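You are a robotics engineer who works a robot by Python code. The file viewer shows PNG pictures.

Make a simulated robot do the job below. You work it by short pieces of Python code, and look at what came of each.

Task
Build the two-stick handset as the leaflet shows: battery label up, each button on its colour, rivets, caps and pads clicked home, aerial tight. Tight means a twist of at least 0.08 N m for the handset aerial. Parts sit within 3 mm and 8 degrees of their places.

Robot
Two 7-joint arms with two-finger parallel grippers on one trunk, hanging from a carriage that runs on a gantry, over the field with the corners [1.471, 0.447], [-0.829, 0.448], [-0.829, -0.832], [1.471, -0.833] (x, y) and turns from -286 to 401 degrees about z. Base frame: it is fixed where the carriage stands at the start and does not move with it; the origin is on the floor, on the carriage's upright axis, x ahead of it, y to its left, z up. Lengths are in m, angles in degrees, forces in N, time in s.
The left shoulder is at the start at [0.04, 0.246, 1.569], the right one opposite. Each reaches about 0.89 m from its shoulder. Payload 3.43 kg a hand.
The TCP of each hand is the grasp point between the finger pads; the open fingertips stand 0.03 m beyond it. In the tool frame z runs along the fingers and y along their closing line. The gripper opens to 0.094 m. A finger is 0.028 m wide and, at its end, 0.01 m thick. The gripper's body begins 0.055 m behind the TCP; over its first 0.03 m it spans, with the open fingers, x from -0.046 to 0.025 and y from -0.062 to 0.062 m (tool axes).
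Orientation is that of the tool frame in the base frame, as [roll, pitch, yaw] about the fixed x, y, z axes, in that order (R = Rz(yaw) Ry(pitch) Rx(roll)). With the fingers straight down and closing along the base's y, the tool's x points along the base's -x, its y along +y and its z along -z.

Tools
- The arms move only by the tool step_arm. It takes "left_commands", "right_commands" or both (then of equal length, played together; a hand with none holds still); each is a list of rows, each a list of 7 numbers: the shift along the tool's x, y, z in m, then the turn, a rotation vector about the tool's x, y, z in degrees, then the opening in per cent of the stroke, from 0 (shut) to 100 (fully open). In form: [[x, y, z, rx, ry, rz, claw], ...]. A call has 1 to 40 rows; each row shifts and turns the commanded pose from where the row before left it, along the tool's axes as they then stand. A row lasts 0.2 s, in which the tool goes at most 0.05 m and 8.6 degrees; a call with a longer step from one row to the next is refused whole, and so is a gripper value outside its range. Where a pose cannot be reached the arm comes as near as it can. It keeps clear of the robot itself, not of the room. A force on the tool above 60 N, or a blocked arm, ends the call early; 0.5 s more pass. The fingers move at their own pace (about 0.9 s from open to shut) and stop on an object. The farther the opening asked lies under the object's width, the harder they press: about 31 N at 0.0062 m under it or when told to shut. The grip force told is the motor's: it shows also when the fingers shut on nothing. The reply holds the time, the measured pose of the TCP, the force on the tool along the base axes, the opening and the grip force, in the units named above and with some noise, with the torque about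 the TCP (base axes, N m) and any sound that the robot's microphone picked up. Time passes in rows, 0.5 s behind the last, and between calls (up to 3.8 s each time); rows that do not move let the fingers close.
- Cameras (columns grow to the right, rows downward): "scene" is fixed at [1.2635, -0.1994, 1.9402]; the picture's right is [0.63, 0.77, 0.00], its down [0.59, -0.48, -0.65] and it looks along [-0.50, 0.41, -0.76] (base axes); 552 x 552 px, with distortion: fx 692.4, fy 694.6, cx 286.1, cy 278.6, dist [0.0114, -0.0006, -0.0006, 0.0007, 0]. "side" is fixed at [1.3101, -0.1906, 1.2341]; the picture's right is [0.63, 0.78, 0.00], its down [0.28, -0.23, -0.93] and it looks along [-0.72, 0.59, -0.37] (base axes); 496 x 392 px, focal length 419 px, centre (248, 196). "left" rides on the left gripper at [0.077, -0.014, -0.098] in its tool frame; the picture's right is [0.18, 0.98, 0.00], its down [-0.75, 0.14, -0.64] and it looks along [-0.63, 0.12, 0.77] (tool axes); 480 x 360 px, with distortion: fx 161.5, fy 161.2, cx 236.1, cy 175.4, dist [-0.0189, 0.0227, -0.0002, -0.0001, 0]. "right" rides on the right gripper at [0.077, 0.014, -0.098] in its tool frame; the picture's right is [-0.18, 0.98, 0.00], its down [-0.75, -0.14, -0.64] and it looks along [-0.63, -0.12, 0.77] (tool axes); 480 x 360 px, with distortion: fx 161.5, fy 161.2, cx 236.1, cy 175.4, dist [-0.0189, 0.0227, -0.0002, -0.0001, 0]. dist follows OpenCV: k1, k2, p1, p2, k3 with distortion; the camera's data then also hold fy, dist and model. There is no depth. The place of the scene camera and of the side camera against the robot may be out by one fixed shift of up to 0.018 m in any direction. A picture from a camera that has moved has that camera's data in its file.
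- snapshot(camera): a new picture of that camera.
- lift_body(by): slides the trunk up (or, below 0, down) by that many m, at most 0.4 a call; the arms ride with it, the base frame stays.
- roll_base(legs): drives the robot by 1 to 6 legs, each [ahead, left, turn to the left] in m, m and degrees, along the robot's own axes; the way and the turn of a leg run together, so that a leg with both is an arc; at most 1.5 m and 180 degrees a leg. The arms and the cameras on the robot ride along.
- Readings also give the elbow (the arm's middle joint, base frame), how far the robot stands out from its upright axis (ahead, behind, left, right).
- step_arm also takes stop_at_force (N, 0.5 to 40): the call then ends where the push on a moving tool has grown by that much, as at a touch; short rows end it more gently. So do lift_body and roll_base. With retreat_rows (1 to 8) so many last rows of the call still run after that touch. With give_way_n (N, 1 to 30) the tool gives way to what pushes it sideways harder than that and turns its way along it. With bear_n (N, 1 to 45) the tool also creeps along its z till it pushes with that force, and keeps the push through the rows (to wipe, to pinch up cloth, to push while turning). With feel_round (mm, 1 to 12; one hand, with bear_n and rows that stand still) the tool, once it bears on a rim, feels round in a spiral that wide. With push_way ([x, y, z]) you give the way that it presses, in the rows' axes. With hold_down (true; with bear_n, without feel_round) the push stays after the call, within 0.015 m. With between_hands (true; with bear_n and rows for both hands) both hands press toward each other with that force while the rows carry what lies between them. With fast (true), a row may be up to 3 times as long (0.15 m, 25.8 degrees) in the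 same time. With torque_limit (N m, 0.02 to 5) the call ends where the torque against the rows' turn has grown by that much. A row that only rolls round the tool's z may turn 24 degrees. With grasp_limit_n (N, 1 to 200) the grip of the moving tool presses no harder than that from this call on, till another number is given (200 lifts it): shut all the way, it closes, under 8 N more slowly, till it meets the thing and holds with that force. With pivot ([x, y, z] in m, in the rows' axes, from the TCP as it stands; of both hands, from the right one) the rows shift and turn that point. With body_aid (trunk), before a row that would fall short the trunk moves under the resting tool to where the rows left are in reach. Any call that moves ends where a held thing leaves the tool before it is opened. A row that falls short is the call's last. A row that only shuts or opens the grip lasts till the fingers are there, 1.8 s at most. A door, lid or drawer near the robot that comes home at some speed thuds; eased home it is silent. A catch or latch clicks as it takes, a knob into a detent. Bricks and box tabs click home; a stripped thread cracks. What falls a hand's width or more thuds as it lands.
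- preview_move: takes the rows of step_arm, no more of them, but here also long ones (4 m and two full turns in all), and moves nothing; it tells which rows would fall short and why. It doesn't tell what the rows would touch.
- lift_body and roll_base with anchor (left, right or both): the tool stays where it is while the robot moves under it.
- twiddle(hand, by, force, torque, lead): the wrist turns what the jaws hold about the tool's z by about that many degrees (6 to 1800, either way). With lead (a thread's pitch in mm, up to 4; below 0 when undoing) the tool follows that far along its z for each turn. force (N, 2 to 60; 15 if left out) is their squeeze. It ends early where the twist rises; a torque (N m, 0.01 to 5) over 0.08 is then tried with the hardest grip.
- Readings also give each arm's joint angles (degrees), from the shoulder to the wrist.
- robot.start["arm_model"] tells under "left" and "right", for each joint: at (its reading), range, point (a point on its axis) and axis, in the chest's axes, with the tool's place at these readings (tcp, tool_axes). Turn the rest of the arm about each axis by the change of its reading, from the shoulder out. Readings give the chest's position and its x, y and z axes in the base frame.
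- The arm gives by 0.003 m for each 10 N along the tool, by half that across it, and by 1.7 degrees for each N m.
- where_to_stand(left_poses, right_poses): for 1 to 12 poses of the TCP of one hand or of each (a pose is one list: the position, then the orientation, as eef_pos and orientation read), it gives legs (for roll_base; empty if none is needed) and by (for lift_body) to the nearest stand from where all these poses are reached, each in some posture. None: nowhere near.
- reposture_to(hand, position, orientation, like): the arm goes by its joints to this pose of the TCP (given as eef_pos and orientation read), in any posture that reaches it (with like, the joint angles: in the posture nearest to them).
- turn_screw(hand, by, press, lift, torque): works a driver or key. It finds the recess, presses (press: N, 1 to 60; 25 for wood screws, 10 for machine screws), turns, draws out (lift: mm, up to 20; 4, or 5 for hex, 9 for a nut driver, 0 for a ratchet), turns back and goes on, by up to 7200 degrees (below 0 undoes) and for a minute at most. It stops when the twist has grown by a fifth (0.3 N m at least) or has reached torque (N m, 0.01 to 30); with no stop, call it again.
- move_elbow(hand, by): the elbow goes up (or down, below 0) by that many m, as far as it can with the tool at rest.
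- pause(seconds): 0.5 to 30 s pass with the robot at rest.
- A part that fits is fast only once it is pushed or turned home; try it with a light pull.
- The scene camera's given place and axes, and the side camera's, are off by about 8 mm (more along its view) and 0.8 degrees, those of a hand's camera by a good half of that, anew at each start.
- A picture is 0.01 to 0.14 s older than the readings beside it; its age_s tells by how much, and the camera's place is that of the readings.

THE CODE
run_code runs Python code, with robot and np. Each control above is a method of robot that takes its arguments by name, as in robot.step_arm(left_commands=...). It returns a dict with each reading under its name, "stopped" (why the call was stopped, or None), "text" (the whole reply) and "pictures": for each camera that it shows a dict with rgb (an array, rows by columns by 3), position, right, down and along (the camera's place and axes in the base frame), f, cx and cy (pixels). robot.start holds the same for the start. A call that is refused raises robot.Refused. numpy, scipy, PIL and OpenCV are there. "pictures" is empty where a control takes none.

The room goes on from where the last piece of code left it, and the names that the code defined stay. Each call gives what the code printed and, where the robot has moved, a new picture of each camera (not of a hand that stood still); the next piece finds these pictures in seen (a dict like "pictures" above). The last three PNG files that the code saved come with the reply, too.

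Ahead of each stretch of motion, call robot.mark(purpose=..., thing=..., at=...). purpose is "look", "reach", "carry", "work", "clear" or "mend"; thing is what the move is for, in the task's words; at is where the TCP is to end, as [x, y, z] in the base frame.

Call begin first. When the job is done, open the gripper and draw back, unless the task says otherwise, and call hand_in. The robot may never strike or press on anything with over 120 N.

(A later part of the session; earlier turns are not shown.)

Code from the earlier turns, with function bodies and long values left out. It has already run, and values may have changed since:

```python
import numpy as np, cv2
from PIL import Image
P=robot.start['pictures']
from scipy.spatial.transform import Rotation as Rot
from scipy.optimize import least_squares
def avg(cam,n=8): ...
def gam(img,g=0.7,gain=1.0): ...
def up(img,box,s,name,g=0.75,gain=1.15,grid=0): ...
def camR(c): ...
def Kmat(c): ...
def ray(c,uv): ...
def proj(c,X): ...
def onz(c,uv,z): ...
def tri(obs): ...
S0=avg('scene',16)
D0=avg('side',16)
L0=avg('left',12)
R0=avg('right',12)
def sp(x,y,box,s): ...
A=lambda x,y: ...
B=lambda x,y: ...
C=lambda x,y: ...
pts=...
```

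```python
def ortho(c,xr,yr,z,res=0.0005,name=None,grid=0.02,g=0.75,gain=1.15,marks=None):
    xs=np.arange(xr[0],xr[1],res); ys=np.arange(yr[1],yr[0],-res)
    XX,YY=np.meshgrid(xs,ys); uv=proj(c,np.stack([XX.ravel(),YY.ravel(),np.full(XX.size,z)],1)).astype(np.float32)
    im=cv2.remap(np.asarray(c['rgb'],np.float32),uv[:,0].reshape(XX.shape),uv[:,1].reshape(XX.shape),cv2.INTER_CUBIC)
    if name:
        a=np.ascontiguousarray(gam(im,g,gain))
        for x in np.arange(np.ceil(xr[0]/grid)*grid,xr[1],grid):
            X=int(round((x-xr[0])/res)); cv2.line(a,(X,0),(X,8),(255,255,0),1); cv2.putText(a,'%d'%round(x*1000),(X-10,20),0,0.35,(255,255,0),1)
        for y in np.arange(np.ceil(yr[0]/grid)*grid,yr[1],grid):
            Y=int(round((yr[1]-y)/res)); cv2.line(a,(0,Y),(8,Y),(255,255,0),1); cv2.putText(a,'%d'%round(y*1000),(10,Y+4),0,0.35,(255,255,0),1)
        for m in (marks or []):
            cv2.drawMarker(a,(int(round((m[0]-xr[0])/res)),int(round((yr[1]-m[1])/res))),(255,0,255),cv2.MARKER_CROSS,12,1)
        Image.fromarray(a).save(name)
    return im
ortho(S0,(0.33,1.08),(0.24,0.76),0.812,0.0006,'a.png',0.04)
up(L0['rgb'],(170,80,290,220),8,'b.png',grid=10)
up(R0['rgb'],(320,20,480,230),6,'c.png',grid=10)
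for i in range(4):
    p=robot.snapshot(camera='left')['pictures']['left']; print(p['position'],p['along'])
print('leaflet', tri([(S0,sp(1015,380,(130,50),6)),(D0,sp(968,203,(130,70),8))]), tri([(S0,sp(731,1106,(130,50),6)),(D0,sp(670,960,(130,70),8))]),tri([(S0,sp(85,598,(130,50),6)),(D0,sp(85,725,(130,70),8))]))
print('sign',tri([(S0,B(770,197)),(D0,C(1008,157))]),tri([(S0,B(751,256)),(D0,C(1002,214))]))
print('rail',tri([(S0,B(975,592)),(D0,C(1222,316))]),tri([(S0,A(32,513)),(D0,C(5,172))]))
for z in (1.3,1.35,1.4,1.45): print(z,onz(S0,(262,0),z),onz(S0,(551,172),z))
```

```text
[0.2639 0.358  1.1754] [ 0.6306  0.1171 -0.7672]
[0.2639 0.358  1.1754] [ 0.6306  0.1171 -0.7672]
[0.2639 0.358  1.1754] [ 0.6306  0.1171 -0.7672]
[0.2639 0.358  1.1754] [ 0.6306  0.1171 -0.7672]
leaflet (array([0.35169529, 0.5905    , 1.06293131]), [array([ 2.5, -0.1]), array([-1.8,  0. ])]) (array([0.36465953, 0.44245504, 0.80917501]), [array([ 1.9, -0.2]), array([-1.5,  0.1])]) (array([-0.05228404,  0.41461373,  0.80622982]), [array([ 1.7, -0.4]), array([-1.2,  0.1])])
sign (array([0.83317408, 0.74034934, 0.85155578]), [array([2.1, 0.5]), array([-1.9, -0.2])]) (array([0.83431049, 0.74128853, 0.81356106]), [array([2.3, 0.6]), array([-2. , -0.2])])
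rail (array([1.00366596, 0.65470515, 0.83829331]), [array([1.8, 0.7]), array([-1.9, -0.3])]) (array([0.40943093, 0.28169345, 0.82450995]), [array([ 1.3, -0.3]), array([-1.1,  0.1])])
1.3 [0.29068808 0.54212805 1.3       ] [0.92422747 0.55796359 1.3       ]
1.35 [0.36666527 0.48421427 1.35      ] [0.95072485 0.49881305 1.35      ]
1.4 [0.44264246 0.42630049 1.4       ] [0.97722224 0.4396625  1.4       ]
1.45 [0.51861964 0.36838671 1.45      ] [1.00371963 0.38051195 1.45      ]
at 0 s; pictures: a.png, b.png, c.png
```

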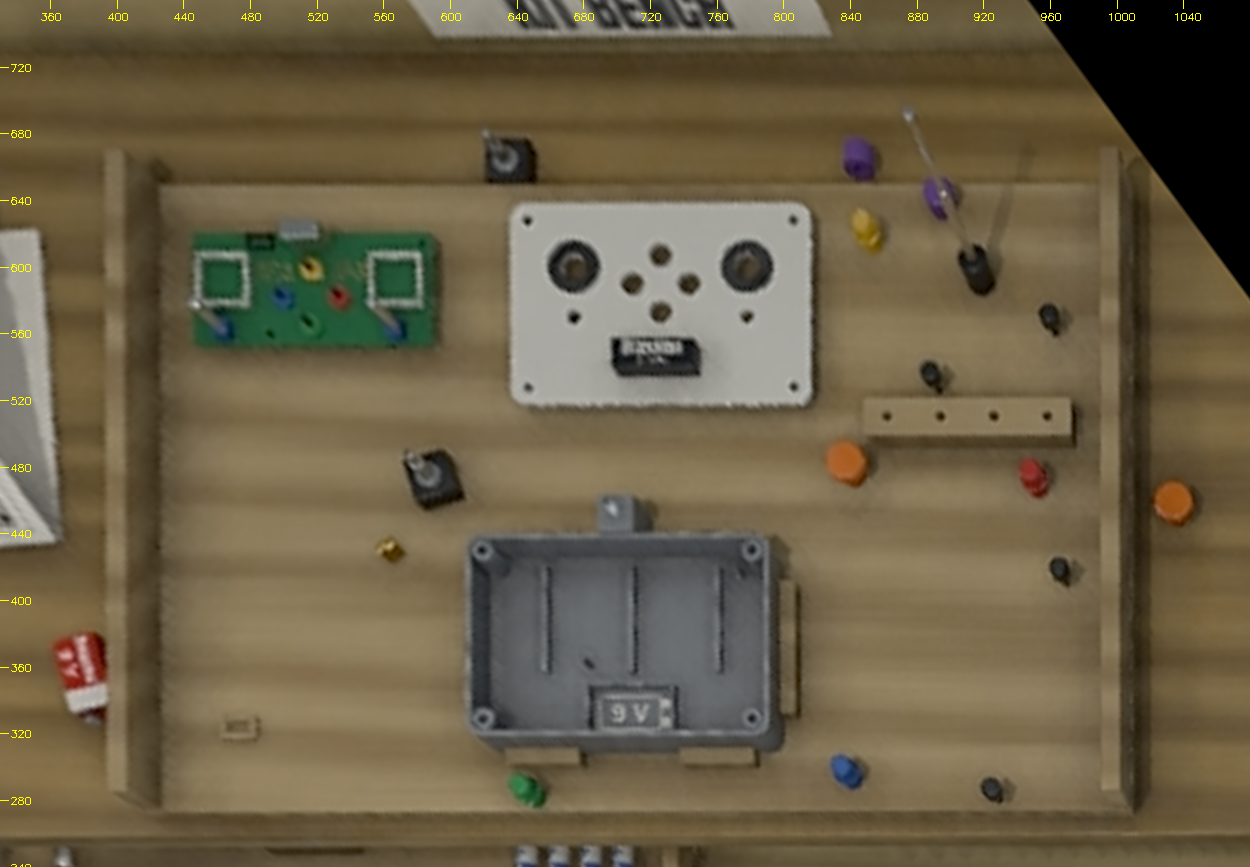

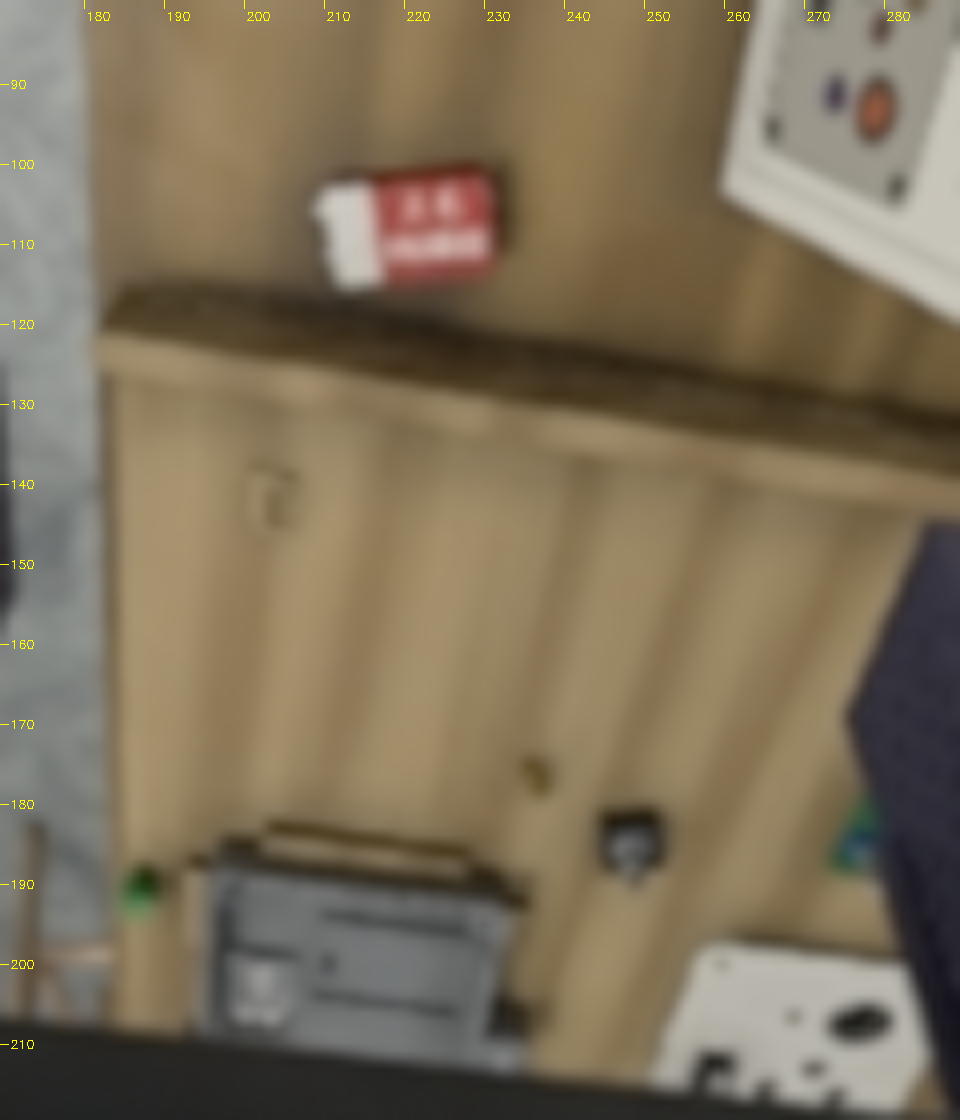

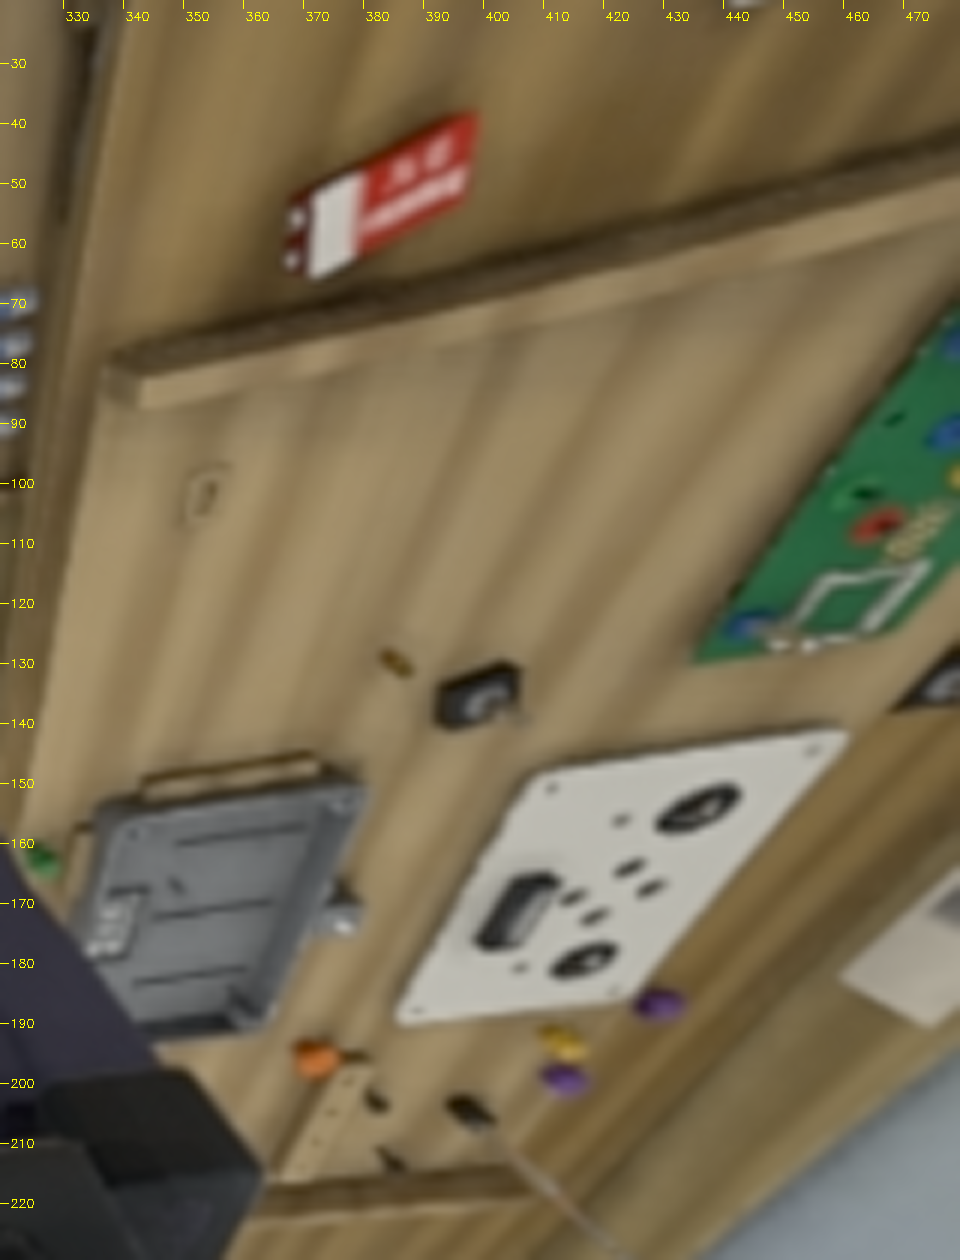

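```python
AM=robot.start['arm_model']
def fk(h,q):
    m=AM[h]; R=np.eye(3); t=np.zeros(3); el=None
    for i in range(7):
        a=np.array(m['axis'][i]); a=a/np.linalg.norm(a); p=np.array(m['point'][i])
        if i==3: el=R@p+t
        Ri=Rot.from_rotvec(a*np.radians(q[i]-m['at'][i])).as_matrix()
        t=R@(p-Ri@p)+t; R=R@Ri
    return R@np.array(m['tcp'])+t, R@np.array(m['tool_axes']).T, el
def Rdown(psi): return Rot.from_euler('xyz',[180,0,psi],degrees=True).as_matrix()
def ik(h,p,R,stand,q0=None):
    x,y,hd,zs=stand; Rc=Rot.from_euler('z',hd,degrees=True).as_matrix()
    pl=Rc.T@(np.array(p)-[x,y,zs]); Rl=Rc.T@R
    rg=np.array(AM[h]['range']); q0=np.array(AM[h]['at'] if q0 is None else q0,float); mid=rg.mean(1); half=(rg[:,1]-rg[:,0])/2
    def f(q):
        a,b,_=fk(h,q); return np.r_[(a-pl)*1000,Rot.from_matrix(b@Rl.T).as_rotvec()*300,0.5*((q-mid)/half)**3]
    s=least_squares(f,q0,bounds=(rg[:,0],rg[:,1]))
    return np.round(s.x),round(np.linalg.norm(s.fun[:6]),1),np.round(Rc@fk(h,s.x)[2]+[x,y,zs],2)
st=(0.63,0.11,90,1.39)
for h,nm,p,psi in [('left','bat',(0.385,0.35,0.835),-168),('left','bat hi',(0.385,0.35,0.93),-168),('left','batplace',(0.712,0.337,0.85),-90),('left','pcb',(0.525,0.587,0.84),-180),('left','pcbplace',(0.712,0.39,0.85),-180),('left','stick2',(0.636,0.669,0.835),-90),('left','stickR',(0.765,0.39,0.85),-90),('left','green',(0.65,0.287,0.845),-90),
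 ('right','stick2',(0.636,0.669,0.835),-90),('right','blue',(0.84,0.295,0.845),-90),('right','blue hi',(0.84,0.295,0.93),-90),('right','purple',(0.85,0.67,0.835),-90),('right','orange2',(1.037,0.46,0.835),0),('right','lid',(0.73,0.55,0.85),0),('right','lidplace',(0.712,0.345,0.87),0),('right','rivFL',(0.632,0.323,0.87),-90),('right','rivFL hi',(0.632,0.323,0.93),-90),('right','aerial',(0.712,0.443,0.98),-90)]:
    print(h,nm,*ik(h,p,Rdown(psi),st))
print(robot.where_to_stand(left_poses=[[0.385,0.35,0.835,180,0,-168],[0.525,0.587,0.84,180,0,180],[0.765,0.39,0.85,180,0,-90]],right_poses=[[0.85,0.67,0.835,180,0,-90],[0.636,0.669,0.835,180,0,-90],[1.037,0.46,0.835,180,0,0],[0.632,0.323,0.87,180,0,-90]]))
```

```text
left bat [-31.  -1.   8. 117. -35. -85. -50.] 0.0 [0.39 0.   1.08]
left bat hi [ -29.   19.  -18.  132.   39. -101.  -92.] 0.0 [0.28 0.02 1.09]
left batplace [ -1.   3. -63.  96.   9. -93.  54.] 0.0 [0.4  0.16 1.05]
left pcb [ 15.  -2. -12.  74. -42. -88. -35.] 0.0 [0.4  0.27 1.07]
left pcbplace [  2.  -2. -55.  91.   7. -93. -41.] 0.0 [0.42 0.18 1.05]
left stick2 [ 42. -12. -28.  30. -30. -70.  57.] 0.0 [0.47 0.39 1.16]
left stickR [  5.  -8. -57.  82.  -1. -92.  58.] 0.0 [0.46 0.2  1.06]
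left green [ -6.  14. -65. 107.  11. -92.  55.] 0.0 [0.33 0.13 1.06]
right stick2 [ 42. -10. -28.  32. -35. -70.  61.] 0.0 [0.8  0.39 1.16]
right blue [-38.   9. -20. 123.  42. -82. -21.] 0.0 [ 0.92 -0.03  1.11]
right blue hi [-31.  32. -35. 137.  48. -96.  -2.] 0.0 [1.04 0.02 1.12]
right purple [ 31.   7.  -9.  51. -51. -76.  53.] 0.0 [0.91 0.35 1.12]
right orange2 [ -4.  -4.  36.  96. -39. -91. -87.] 0.0 [0.87 0.15 1.05]
right lid [  5.  -2. -20.  87.   1. -92. -71.] 0.0 [0.85 0.21 1.06]
right lidplace [-14.  19. -48. 117.  26. -94. -66.] 0.0 [0.96 0.09 1.07]
right rivFL [ -6.  14. -60. 111.  16. -96.  45.] 0.0 [0.93 0.13 1.06]
right rivFL hi [  -4.   15.  -60.  120.   13. -106.   49.] 0.0 [0.94 0.14 1.06]
right aerial [  -1.   10.  -38.  120.   18. -115.   22.] 0.0 [0.92 0.17 1.05]
{'stopped': None, 'text': 'legs: [[0.6, 0.3, 0.0], [0.0, 0.0, 90.0]]\nby: -0.1', 'legs': [[0.6, 0.3, 0.0], [0.0, 0.0, 90.0]], 'by': -0.1, 'pictures': {}}
at 0 s; pictures: scene, side
```

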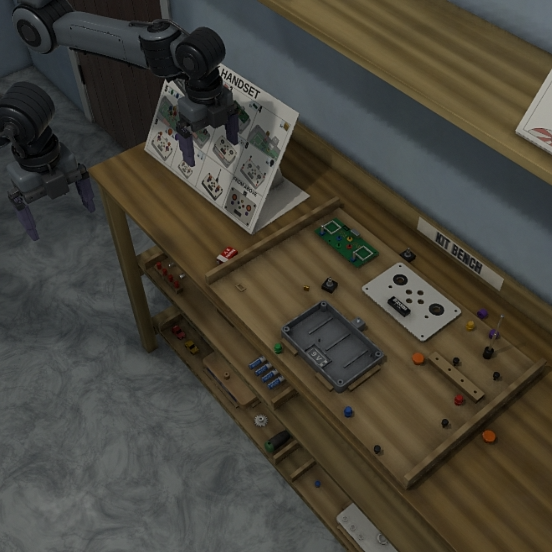

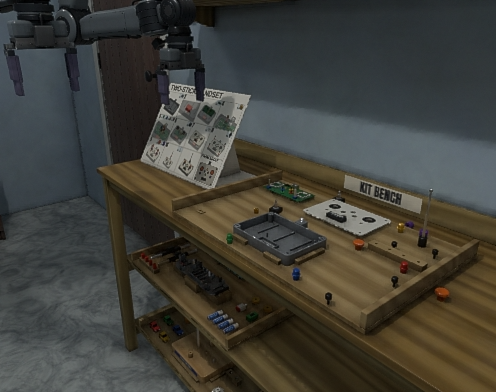

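```python
def ony(c,uv,y):
    v=ray(c,uv); return c['position']+v*(y-c['position'][1])/v[1]
print('shelf back',ony(S0,(410,0),0.76),ony(S0,(551,80),0.76),'side',ony(D0,(215,25),0.76),ony(D0,(220,8),0.76),ony(D0,(330,0),0.76))
cur=dict(robot.start); LOG=[]
def Rof(o): return Rot.from_euler('xyz',o,degrees=True).as_matrix()
def pose(h): return np.array(cur[h+'_eef_pos'],float),Rof(cur[h+'_orientation'])
CMD={h:list(pose(h)) for h in ('left','right')}; OPEN={'left':100.,'right':100.}
def pct(w): return float(np.clip(w/0.094*100,0,100))
def plan(h,wps,v=0.04,w=7.5,rnd=0.03,n=None,ease=True):
    """wps: list of (pos,R,open%) ; None keeps the value"""
    P=[CMD[h][0]];Q=[CMD[h][1]];O=[OPEN[h]]
    for p,R,o in wps:
        P.append(P[-1] if p is None else np.array(p,float)); Q.append(Q[-1] if R is None else R); O.append(O[-1] if o is None else o)
    dp=[];dq=[];do=[]
    for i in range(len(P)-1):
        rv=Rot.from_matrix(Q[i].T@Q[i+1]).as_rotvec()
        L=max(np.linalg.norm(P[i+1]-P[i])/v,np.degrees(np.linalg.norm(rv))/w,0.05); m=max(2,int(L*40))
        for t in np.arange(m)/m:
            dp.append(P[i]+(P[i+1]-P[i])*t); dq.append(Rot.from_matrix(Q[i]@Rot.from_rotvec(rv*t).as_matrix()).as_quat()); do.append(O[i]+(O[i+1]-O[i])*t)
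    dp.append(P[-1]);dq.append(Rot.from_matrix(Q[-1]).as_quat());do.append(O[-1])
    dp=np.array(dp);dq=np.array(dq);do=np.array(do)
    for i in range(1,len(dq)):
        if dq[i]@dq[i-1]<0: dq[i]*=-1
    k=int(min(rnd/v*40,len(dp)//3))
    if len(wps)>1 and k>0:
        def sm(a):
            e=np.concatenate([2*a[0]-a[k:0:-1],a,2*a[-1]-a[-2:-k-2:-1]]); ker=np.ones(2*k+1)/(2*k+1)
            return np.stack([np.convolve(e[:,j],ker,'valid') for j in range(a.shape[1])],1)
        dp=sm(dp);dq=sm(dq)
    dq/=np.linalg.norm(dq,axis=1)[:,None]; RR=Rot.from_quat(dq)
    ds=np.maximum(np.linalg.norm(np.diff(dp,axis=0),axis=1)/v,np.degrees((RR[:-1].inv()*RR[1:]).magnitude())/w)+1e-6
    s=np.r_[0,np.cumsum(ds)]
    N=int(np.ceil(s[-1]+(1.2 if ease and s[-1]>1.5 else 0))) if n is None else n
    N=max(N,1); wt=np.ones(N)
    if ease and N>=3: wt[0]=0.45; wt[-1]=0.35
    ss=np.r_[0,np.cumsum(wt)]/wt.sum()*s[-1]
    pp=np.stack([np.interp(ss,s,dp[:,j]) for j in range(3)],1); qq=Rot.from_quat(np.stack([np.interp(ss,s,dq[:,j]) for j in range(4)],1)).as_matrix(); oo=np.interp(ss,s,do)
    rows=[]
    for i in range(N):
        rows.append([float(x) for x in np.r_[qq[i].T@(pp[i+1]-pp[i]),np.degrees(Rot.from_matrix(qq[i].T@qq[i+1]).as_rotvec()),np.clip(oo[i+1],0,100)]])
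    return rows
def show(r,hs=('left','right')):
    print('t',r.get('t'),'stopped',r['stopped'])
    for h in hs:
        print(h,'pos',r[h+'_eef_pos'],'ori',r[h+'_orientation'],'F',r[h+'_contact_force'],'M',r[h+'_moment'],'open',r[h+'_opening'],'gf',r[h+'_gripper_force'],'q',r[h+'_joint angles'])
    for ln in r['text'].split('\n'):
        if not any(ln.startswith(s) for s in ('left_','right_','t:','trunk travel','robot x','stands out','chest ')): print('  >',ln)
def upd(r):
    global cur
    cur=r; LOG.append(r); return r
def sync(h): CMD[h]=list(pose(h))
def run(left=None,right=None,quiet=False,**kw):
    a={}
    if left: a['left_commands']=left
    if right: a['right_commands']=right
    r=upd(robot.step_arm(**a,**kw))
    for h,rows in (('left',left),('right',right)):
        if not rows: continue
        p,R=CMD[h]
        for x in rows:
            p=p+R@np.array(x[:3]); R=R@Rot.from_rotvec(np.radians(x[3:6])).as_matrix()
        CMD[h]=[p,R]; OPEN[h]=rows[-1][6]
        if r['stopped'] or 'bear_n' in kw or 'give_way_n' in kw: sync(h)
    if not quiet:
        hs=[h for h,x in (('left',left),('right',right)) if x]
        show(r,hs)
        for h in hs: print('  meas-cmd mm',np.round((pose(h)[0]-CMD[h][0])*1000,1),'deg',np.round(np.degrees(Rot.from_matrix(pose(h)[1]@CMD[h][1].T).as_rotvec()),2))
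    return r
def both(wl,wr,**kw):
    n=max(len(plan('left',wl,**kw)),len(plan('right',wr,**kw)))
    return plan('left',wl,n=n,**kw),plan('right',wr,n=n,**kw)
rl,rr=both([((0.380,0.352,1.095),Rdown(-168),pct(0.072))],[((0.25,-0.27,1.135),Rdown(180),pct(0.04))])
print(len(rl),np.round(rr,3)); print(robot.preview_move(left_commands=rl,right_commands=rr)['text'])
```

```text
shelf back [0.45829624 0.76       1.29501642] [0.77777327 0.76       1.28740343] side [-0.05162823  0.76        1.25588167] [-0.01789025  0.76        1.31144312] [0.48819216 0.76       1.3123794 ]
10 [[ 7.0000e-03 -1.5000e-02 -0.0000e+00  5.0000e-03  0.0000e+00 -5.0000e-03
   9.7062e+01]
 [ 1.6000e-02 -3.4000e-02 -0.0000e+00  1.1000e-02  0.0000e+00 -1.1000e-02
   9.0534e+01]
 [ 1.6000e-02 -3.4000e-02 -0.0000e+00  1.1000e-02  0.0000e+00 -1.1000e-02
   8.4006e+01]
 [ 1.6000e-02 -3.4000e-02 -0.0000e+00  1.1000e-02  0.0000e+00 -1.1000e-02
   7.7478e+01]
 [ 1.6000e-02 -3.4000e-02 -0.0000e+00  1.1000e-02  0.0000e+00 -1.1000e-02
   7.0950e+01]
 [ 1.6000e-02 -3.4000e-02 -0.0000e+00  1.1000e-02  0.0000e+00 -1.1000e-02
   6.4422e+01]
 [ 1.6000e-02 -3.4000e-02 -0.0000e+00  1.1000e-02  0.0000e+00 -1.1000e-02
   5.7894e+01]
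 [ 1.6000e-02 -3.4000e-02 -0.0000e+00  1.1000e-02  0.0000e+00 -1.1000e-02
   5.1366e+01]
 [ 1.6000e-02 -3.4000e-02 -0.0000e+00  1.1000e-02  0.0000e+00 -1.1000e-02
   4.4838e+01]
 [ 6.0000e-03 -1.2000e-02 -0.0000e+00  4.0000e-03  0.0000e+00 -4.0000e-03
   4.2553e+01]]
left hand would fall short: row 4, 5, 6, 7, 8, 9 (row 4: the arm would meet the robot's body; short by 0.006 m and 1.0 degrees; another posture of the arm reaches the last pose; with body_aid the robot looks for a place from which the rows are in reach)
right hand would fall short: row 7, 8, 9, 10 (row 7: the arm would meet the robot's body; short by 0.019 m and 0.0 degrees; another posture of the arm reaches the last pose; with body_aid the robot looks for a place from which the rows are in reach)
at 0 s; pictures: scene, side
```

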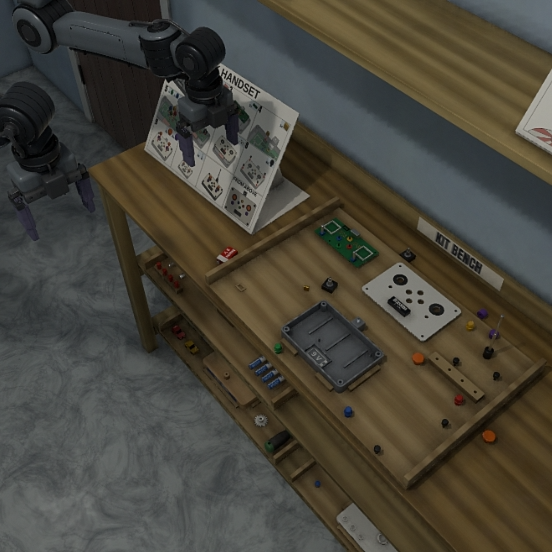

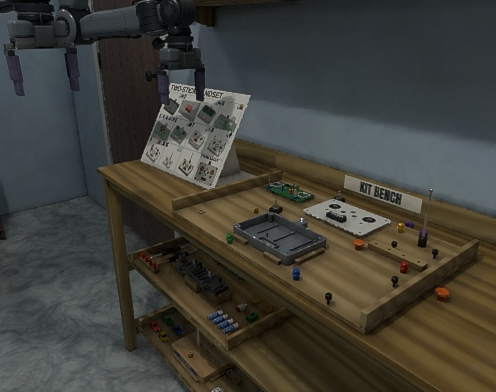

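```python
def pv(h,wps,**kw):
    rows=plan(h,wps,**kw)
    return len(rows),robot.preview_move(**{h+'_commands':rows})['text']
for p,psi in [((0.38,0.352,1.075),-168),((0.38,0.352,1.05),-168),((0.34,0.372,1.1),180),((0.34,0.372,1.0745),-168),((0.38,0.372,1.0745),180),((0.34,0.34,1.0745),180),((0.25,0.25,1.02),102),((0.25,0.25,1.1),102),((0.48,0.1,1.02),90),((0.26,-0.08,1.02),180),((0.26,-0.08,1.1),180)]:
    print('L',p,psi,pv('left',[(p,Rdown(psi),None)]))
for p,psi in [((0.25,-0.27,1.10),180),((0.3,-0.27,1.135),180),((0.25,-0.3,1.05),180),((0.18,-0.21,1.02),180),((0.18,-0.21,1.1),180),((0.33,-0.3,1.135),180),((0.36,-0.32,1.12),180)]:
    print('R',p,psi,pv('right',[(p,Rdown(psi),None)]))
```

```text
L (0.38, 0.352, 1.075) -168 (3, "left hand would fall short: row 2, 3 (row 2: the arm would meet the robot's body; short by 0.012 m and 3.0 degrees; another posture of the arm reaches the last pose; with body_aid the robot looks for a place from which the rows are in reach)")
L (0.38, 0.352, 1.05) -168 (3, 'every row is in reach')
L (0.34, 0.372, 1.1) 180 (1, "left hand would fall short: row 1 (row 1: the arm would meet the robot's body; short by 0.009 m and 0.0 degrees; another posture of the arm reaches the last pose; with body_aid the robot looks for a place from which the rows are in reach)")
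L (0.34, 0.372, 1.0745) -168 (3, 'every row is in reach')
L (0.38, 0.372, 1.0745) 180 (1, 'every row is in reach')
L (0.34, 0.34, 1.0745) 180 (1, 'every row is in reach')
L (0.25, 0.25, 1.02) 102 (12, 'every row is in reach')
L (0.25, 0.25, 1.1) 102 (12, 'every row is in reach')
L (0.48, 0.1, 1.02) 90 (14, 'every row is in reach')
L (0.26, -0.08, 1.02) 180 (13, 'left hand would fall short: row 8, 9, 10, 11, 12, 13 (row 8: the arm would meet the other arm; short by 0.018 m and 0.0 degrees; the last pose is in reach with the trunk moved by 0.05 m; with body_aid the robot looks for a place from which the rows are in reach)')
L (0.26, -0.08, 1.1) 180 (13, "left hand would fall short: row 2, 3, 4, 5, 6, 7, 8, 9, 10, 11, 12, 13 (row 2: the arm would meet the robot's body; short by 0.01 m and 0.0 degrees; the last pose is in reach with the trunk moved by -0.3 m; with body_aid the robot looks for a place from which the rows are in reach)")
R (0.25, -0.27, 1.1) 180 (10, 'every row is in reach')
R (0.3, -0.27, 1.135) 180 (10, "right hand would fall short: row 6, 7, 8, 9, 10 (row 6: the arm would meet the robot's body; short by 0.018 m and 0.0 degrees; another posture of the arm reaches the last pose; with body_aid the robot looks for a place from which the rows are in reach)")
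R (0.25, -0.3, 1.05) 180 (11, 'every row is in reach')
R (0.18, -0.21, 1.02) 180 (10, 'every row is in reach')
R (0.18, -0.21, 1.1) 180 (10, 'every row is in reach')
R (0.33, -0.3, 1.135) 180 (10, "right hand would fall short: row 6, 7, 8, 9, 10 (row 6: the arm would meet the robot's body; short by 0.029 m and 0.0 degrees; another posture of the arm reaches the last pose; with body_aid the robot looks for a place from which the rows are in reach)")
R (0.36, -0.32, 1.12) 180 (11, "right hand would fall short: row 6, 7, 8, 9, 10, 11 (row 6: the arm would meet the robot's body; short by 0.01 m and 0.0 degrees; another posture of the arm reaches the last pose; with body_aid the robot looks for a place from which the rows are in reach)")
at 0 s; pictures: scene, side
```

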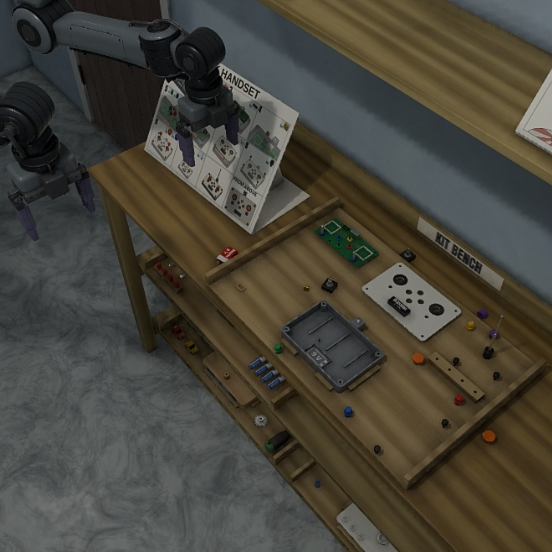

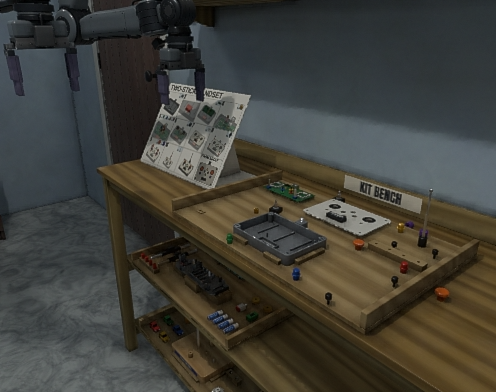

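```python
rl,rr=both([((0.378,0.352,1.05),Rdown(-168),pct(0.074))],[((0.22,-0.33,1.085),Rdown(180),pct(0.04))])
t=robot.preview_move(left_commands=rl,right_commands=rr)['text']; print(t)
V={'L0':L0,'R0':R0}; VP={'L0':(np.array(robot.start['left_eef_pos']),Rof(robot.start['left_orientation']),robot.start['left_opening']),'R0':(np.array(robot.start['right_eef_pos']),Rof(robot.start['right_orientation']),robot.start['right_opening'])}
def view(h,name,n=8):
    c=avg(h,n); c['hand']=h; V[name]=c; VP[name]=(*pose(h),cur[h+'_opening']); c['cmd']=(CMD[h][0].copy(),CMD[h][1].copy()); return c
L0['hand']='left';R0['hand']='right'
if t.startswith('every'):
    robot.mark(purpose='reach',thing='battery',at=[0.378,0.352,1.05])
    run(rl,rr)
    view('left','L1'); view('right','R1')
```

```text
every row is in reach
t 3.2 stopped None
left pos [0.3774, 0.352, 1.0499] ori [-179.9, -0.3, -168.4] F [-0.3, -0.3, -0.2] M [-0.03, -0.01, 0.01] open 0.0741 gf 0.0 q [-6.4, -1.2, 15.8, 103.3, 4.8, -97.2, -8.9]
right pos [0.2202, -0.331, 1.0861] ori [179.8, 0.0, 179.8] F [0.2, 0.7, -0.7] M [-0.01, 0.01, -0.01] open 0.0448 gf 0.1 q [-32.0, -11.8, 19.0, 129.6, 5.7, -95.8, -27.8]
  > left joints allow a turn about the tool's z of: [220.0, -230.0]
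  > right joints allow a turn about the tool's z of: [230.0, 0.0]
  meas-cmd mm [-0.6  0.  -0.1] deg [-0.16  0.27 -0.4 ]
  meas-cmd mm [ 0.2 -1.   1.1] deg [ 0.2 -0.  -0.2]
at 3 s; pictures: scene, right, left, side
```

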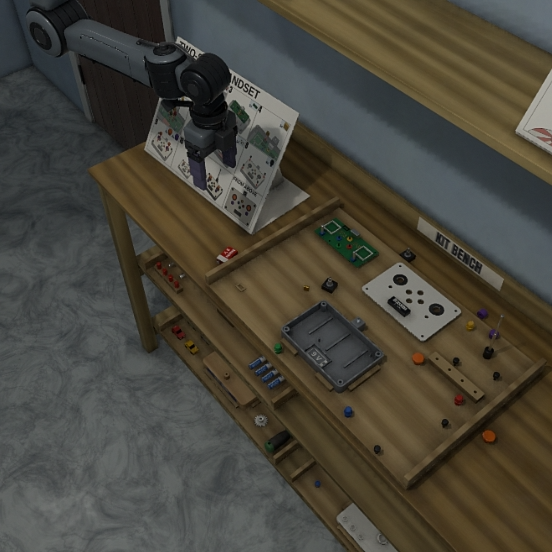

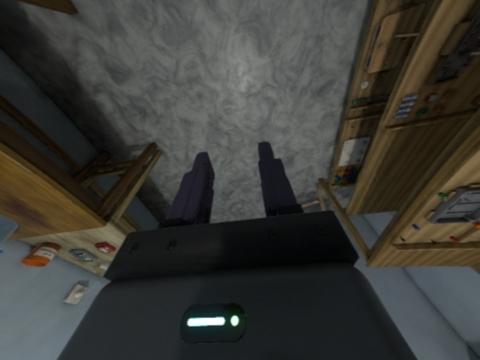

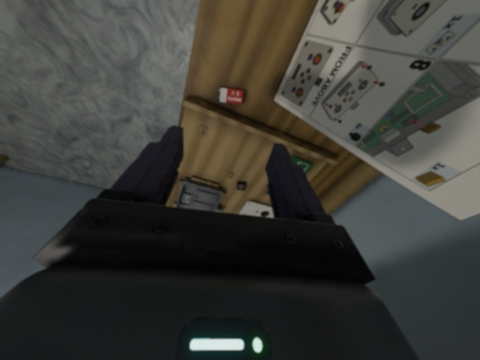

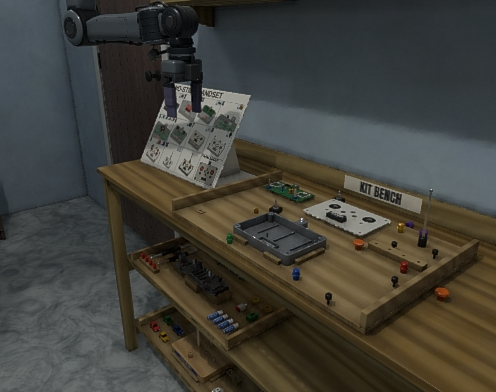

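```python
robot.mark(purpose='reach',thing='battery',at=[0.378,0.352,1.05])
r=upd(robot.roll_base(legs=[[0.605,-0.385,90]],anchor='left')); print(r['text'])
sync('left');sync('right')
view('left','L2'); view('right','R2');
```

```text
t: 18.9
left_eef_pos: [0.3779, 0.3517, 1.0497]
left_orientation: [-179.8, 0.0, -168.3]
left_contact_force: [-0.3, 0.4, -0.6]
left_moment: [-0.03, 0.05, 0.01]
left_opening: 0.0741
left_gripper_force: 0.0
left_joint angles: [-36.6, -7.8, 11.6, 125.9, -30.4, -88.6, -61.7]
left_elbow: [0.424, 0.0042, 1.2832]
right_eef_pos: [0.9609, 0.3601, 1.0866]
right_orientation: [179.8, -0.1, -90.3]
right_contact_force: [-0.5, 0.8, -0.7]
right_moment: [-0.04, 0.01, -0.01]
right_opening: 0.0402
right_gripper_force: 0.0
right_joint angles: [-32.9, -7.6, 14.4, 129.4, 16.7, -96.0, -32.7]
right_elbow: [0.8414, 0.0202, 1.2687]
trunk travel left (down, up): [-0.722, 0.059]
robot x, y, heading: [0.6308, 0.1373, 90.0]
stands out: [0.274, 0.21, 0.353, 0.384]
chest position: [0.63, 0.1381, 1.5695]
chest axes: [[0.0039, 1.0, 0.0], [-1.0, 0.0039, 0.0001], [0.0001, 0.0, 1.0]]
cut short: leg 1
at 19 s; pictures: scene, right, side
```

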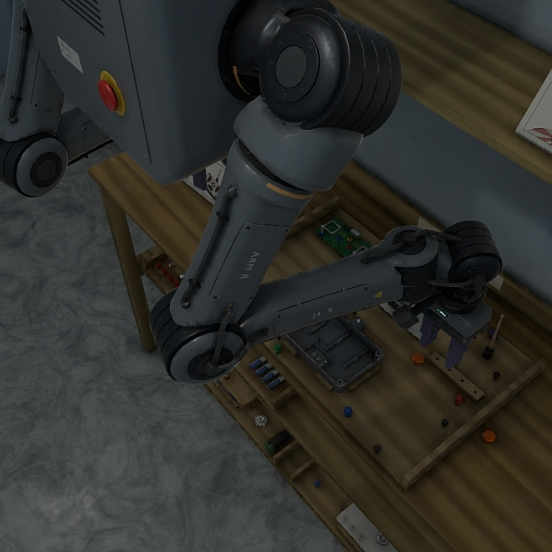

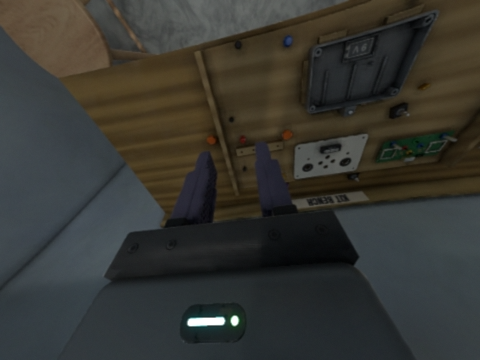

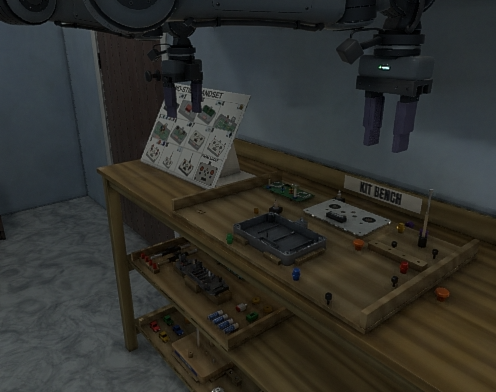

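```python
robot.mark(purpose='reach',thing='battery',at=[0.378,0.352,0.90])
r=upd(robot.lift_body(by=-0.15)); show(r)
sync('left');sync('right')
view('left','L3',12); view('right','R3',12); D1=avg('side',12)
def big(name,fn,box=(0,0,480,220),s=3,**k): up(V[name]['rgb'],box,s,fn,grid=20,**k)
big('L3','a.png'); big('R3','b.png'); big('R2','c.png')
```

```text
t 21.3 stopped None
left pos [0.3783, 0.3518, 0.9015] ori [-179.8, 0.0, -168.3] F [0.1, 0.2, -0.3] M [-0.02, 0.0, -0.03] open 0.0741 gf 0.0 q [-36.6, -8.0, 11.8, 126.0, -30.8, -88.6, -61.5]
right pos [0.9614, 0.3592, 0.9365] ori [179.9, -0.1, -90.3] F [0.0, 0.4, -0.4] M [0.01, 0.0, -0.04] open 0.0402 gf 0.0 q [-32.9, -7.7, 14.5, 129.4, 16.6, -96.0, -32.7]
at 21 s; pictures: scene, right, left, side, a.png, b.png, c.png
```

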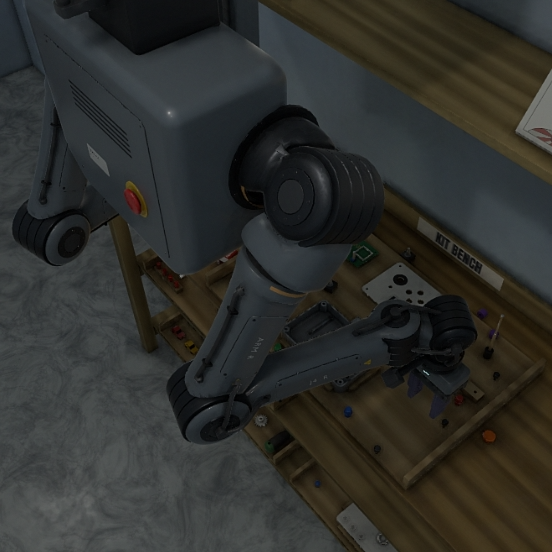

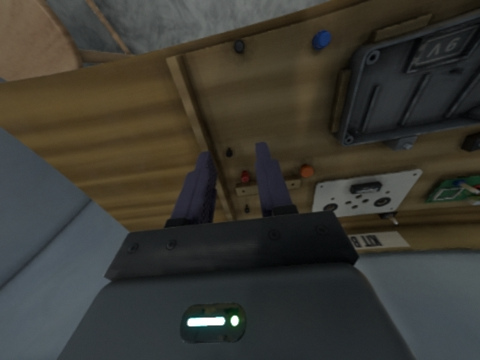

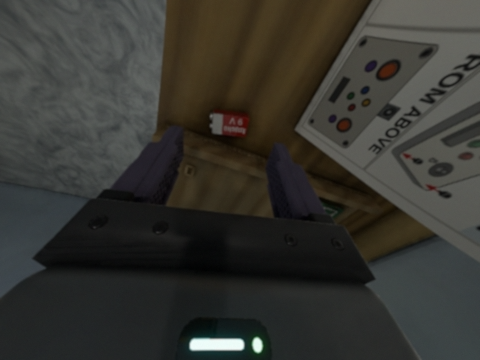

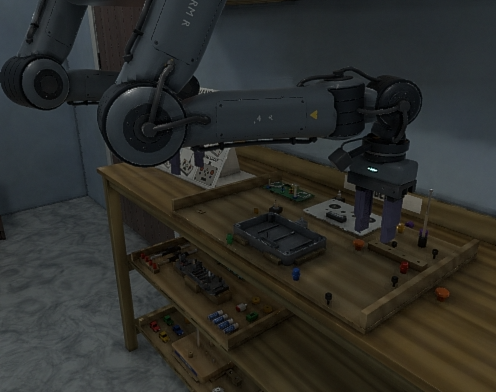

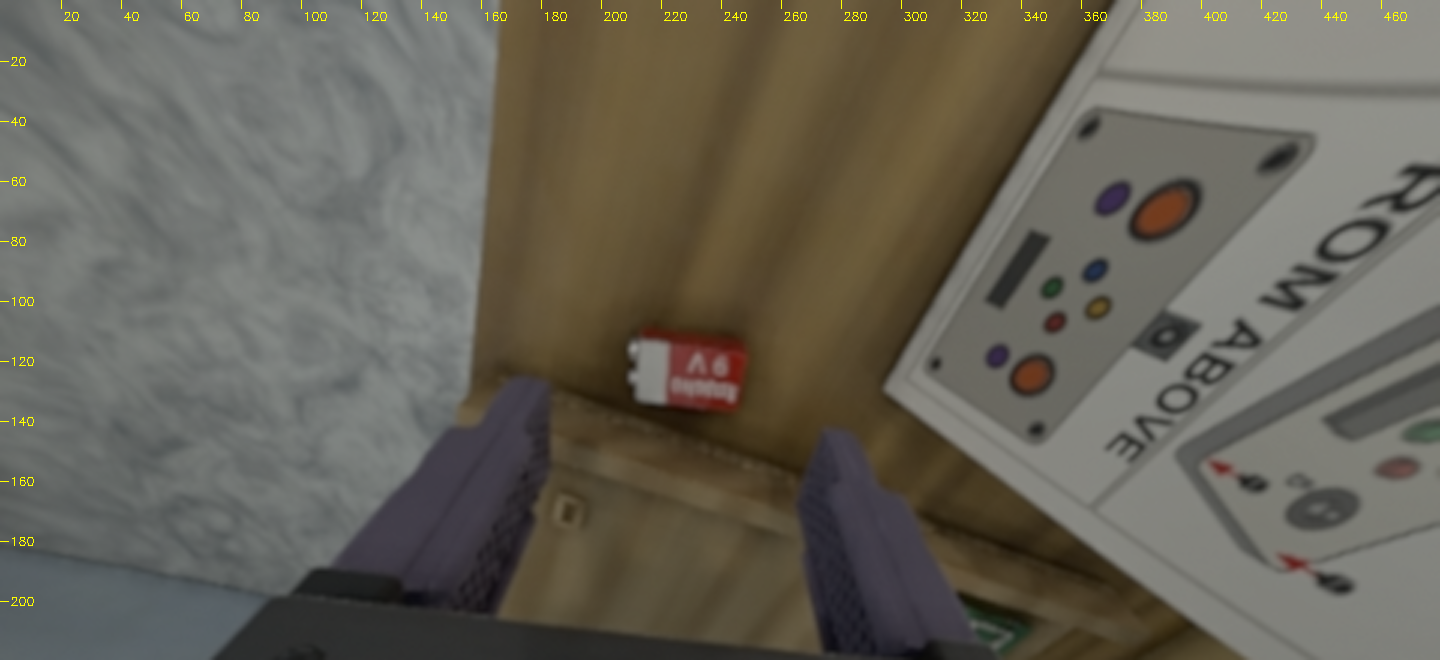

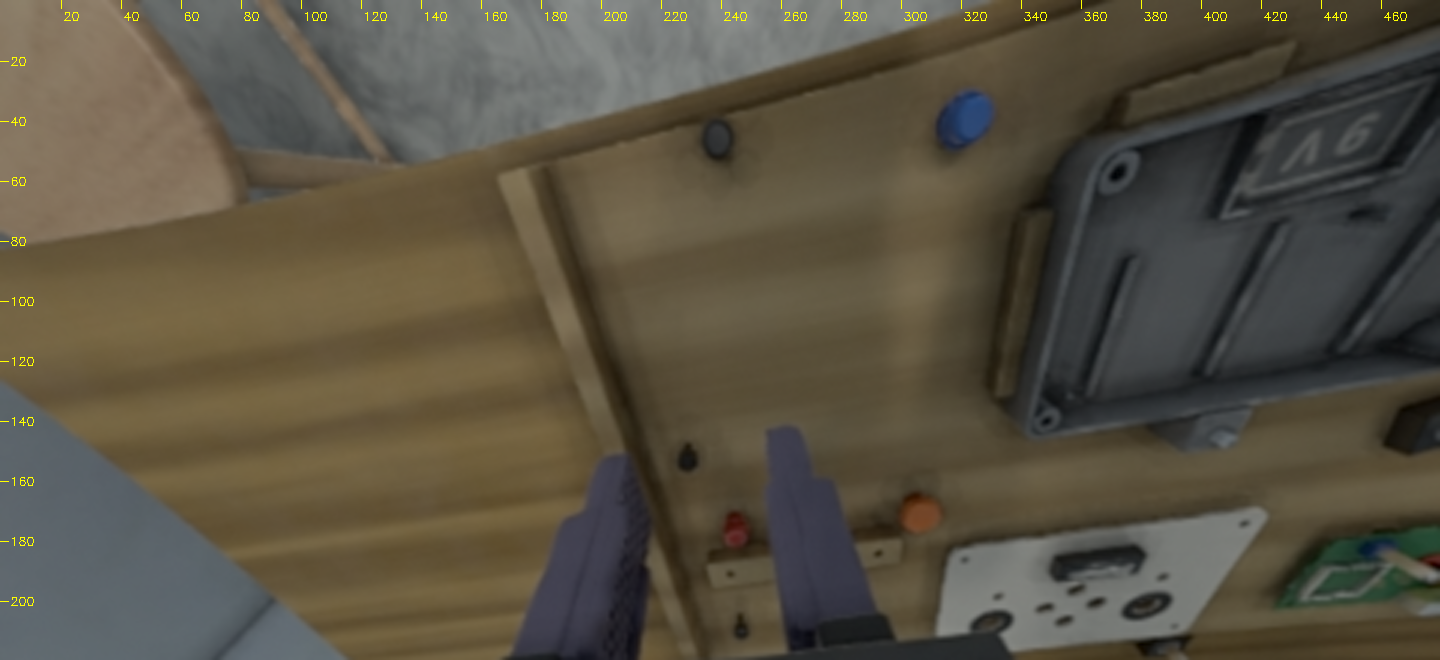

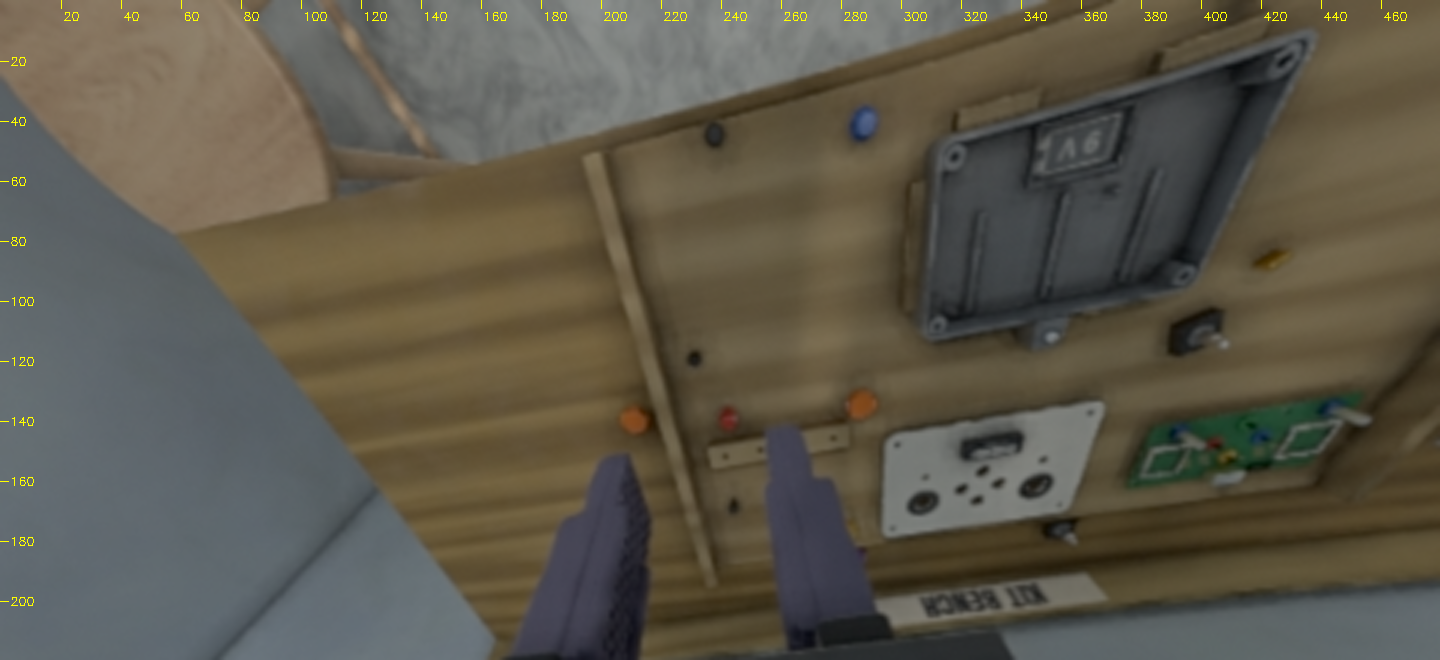

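```python
def nomcam(h):
    s=-1 if h=='left' else 1
    Rs=[];ts=[]
    for k,c in V.items():
        if c['hand']==h:
            p,R,_=VP[k]; Rs.append(R.T@camR(c)); ts.append(R.T@(c['position']-p))
    return Rot.from_matrix(np.array(Rs)).mean().as_matrix(),np.mean(ts,0),np.array(ts)
NOM={}
for h in ('left','right'):
    Rn,tn,ts=nomcam(h); NOM[h]=(Rn,tn); print(h,np.round(Rn.T,4),np.round(ts,4))
CAL={'left':np.zeros(6),'right':np.zeros(6)}
def toolcam(h,d=None):
    d=CAL[h] if d is None else d
    Rn,tn=NOM[h]; R=Rot.from_rotvec(d[3:]).as_matrix()@Rn
    return dict(position=tn+d[:3],right=R[:,0],down=R[:,1],along=R[:,2],f=161.5,fy=161.2,cx=236.1,cy=175.4,dist=L0['dist'])
def overlay(c,img,box,s,fn,segs=(),pts=(),g=0.7,gain=1.3,grid=10):
    up(img,box,s,fn,g=g,gain=gain,grid=grid); a=np.array(Image.open(fn))
    T=lambda uv: tuple(int(round(v*16)) for v in ((uv[0]-box[0]+0.5)*s-0.5,(uv[1]-box[1]+0.5)*s-0.5))
    for poly in segs:
        uv=proj(c,np.array(poly))
        for i in range(len(uv)-1): cv2.line(a,T(uv[i]),T(uv[i+1]),(0,255,255),1,cv2.LINE_AA,4)
    for p in pts: cv2.circle(a,T(proj(c,p)[0]),40,(255,0,255),1,cv2.LINE_AA,4)
    Image.fromarray(a).save(fn)
def fingers(o,w=0.014):
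    out=[]
    for s in (1,-1):
        y0=s*o/2;y1=s*(o/2+0.01)
        out.append([(w,y0,0.0),(w,y0,0.03),(w,y1,0.03),(w,y1,0.0)]); out.append([(w,y0,0.03),(-w,y0,0.03),(-w,y0,0)])
    return out
overlay(toolcam('left'),V['L3']['rgb'],(120,105,340,230),6,'a.png',fingers(0.0741),gain=1.8)
overlay(toolcam('right'),V['R3']['rgb'],(150,115,320,240),8,'b.png',fingers(0.0402),gain=1.8)
up(D1['rgb'],(325,130,440,260),9,'c.png',grid=10,gain=1.6)
```

```text
left [[ 0.1836  0.983   0.001 ]
 [-0.7538  0.1414 -0.6417]
 [-0.6309  0.1171  0.767 ]] [[ 0.0766 -0.0136 -0.1009]
 [ 0.0763 -0.0144 -0.0998]
 [ 0.0763 -0.0125 -0.0989]
 [ 0.0769 -0.0136 -0.0979]]
right [[-0.1827  0.9832  0.0013]
 [-0.7529 -0.1391 -0.6432]
 [-0.6322 -0.1185  0.7657]] [[ 0.0759  0.0142 -0.1009]
 [ 0.0754  0.0144 -0.0995]
 [ 0.0789  0.0132 -0.0979]
 [ 0.0767  0.0137 -0.0983]]
at 21 s; pictures: a.png, b.png, c.png
```

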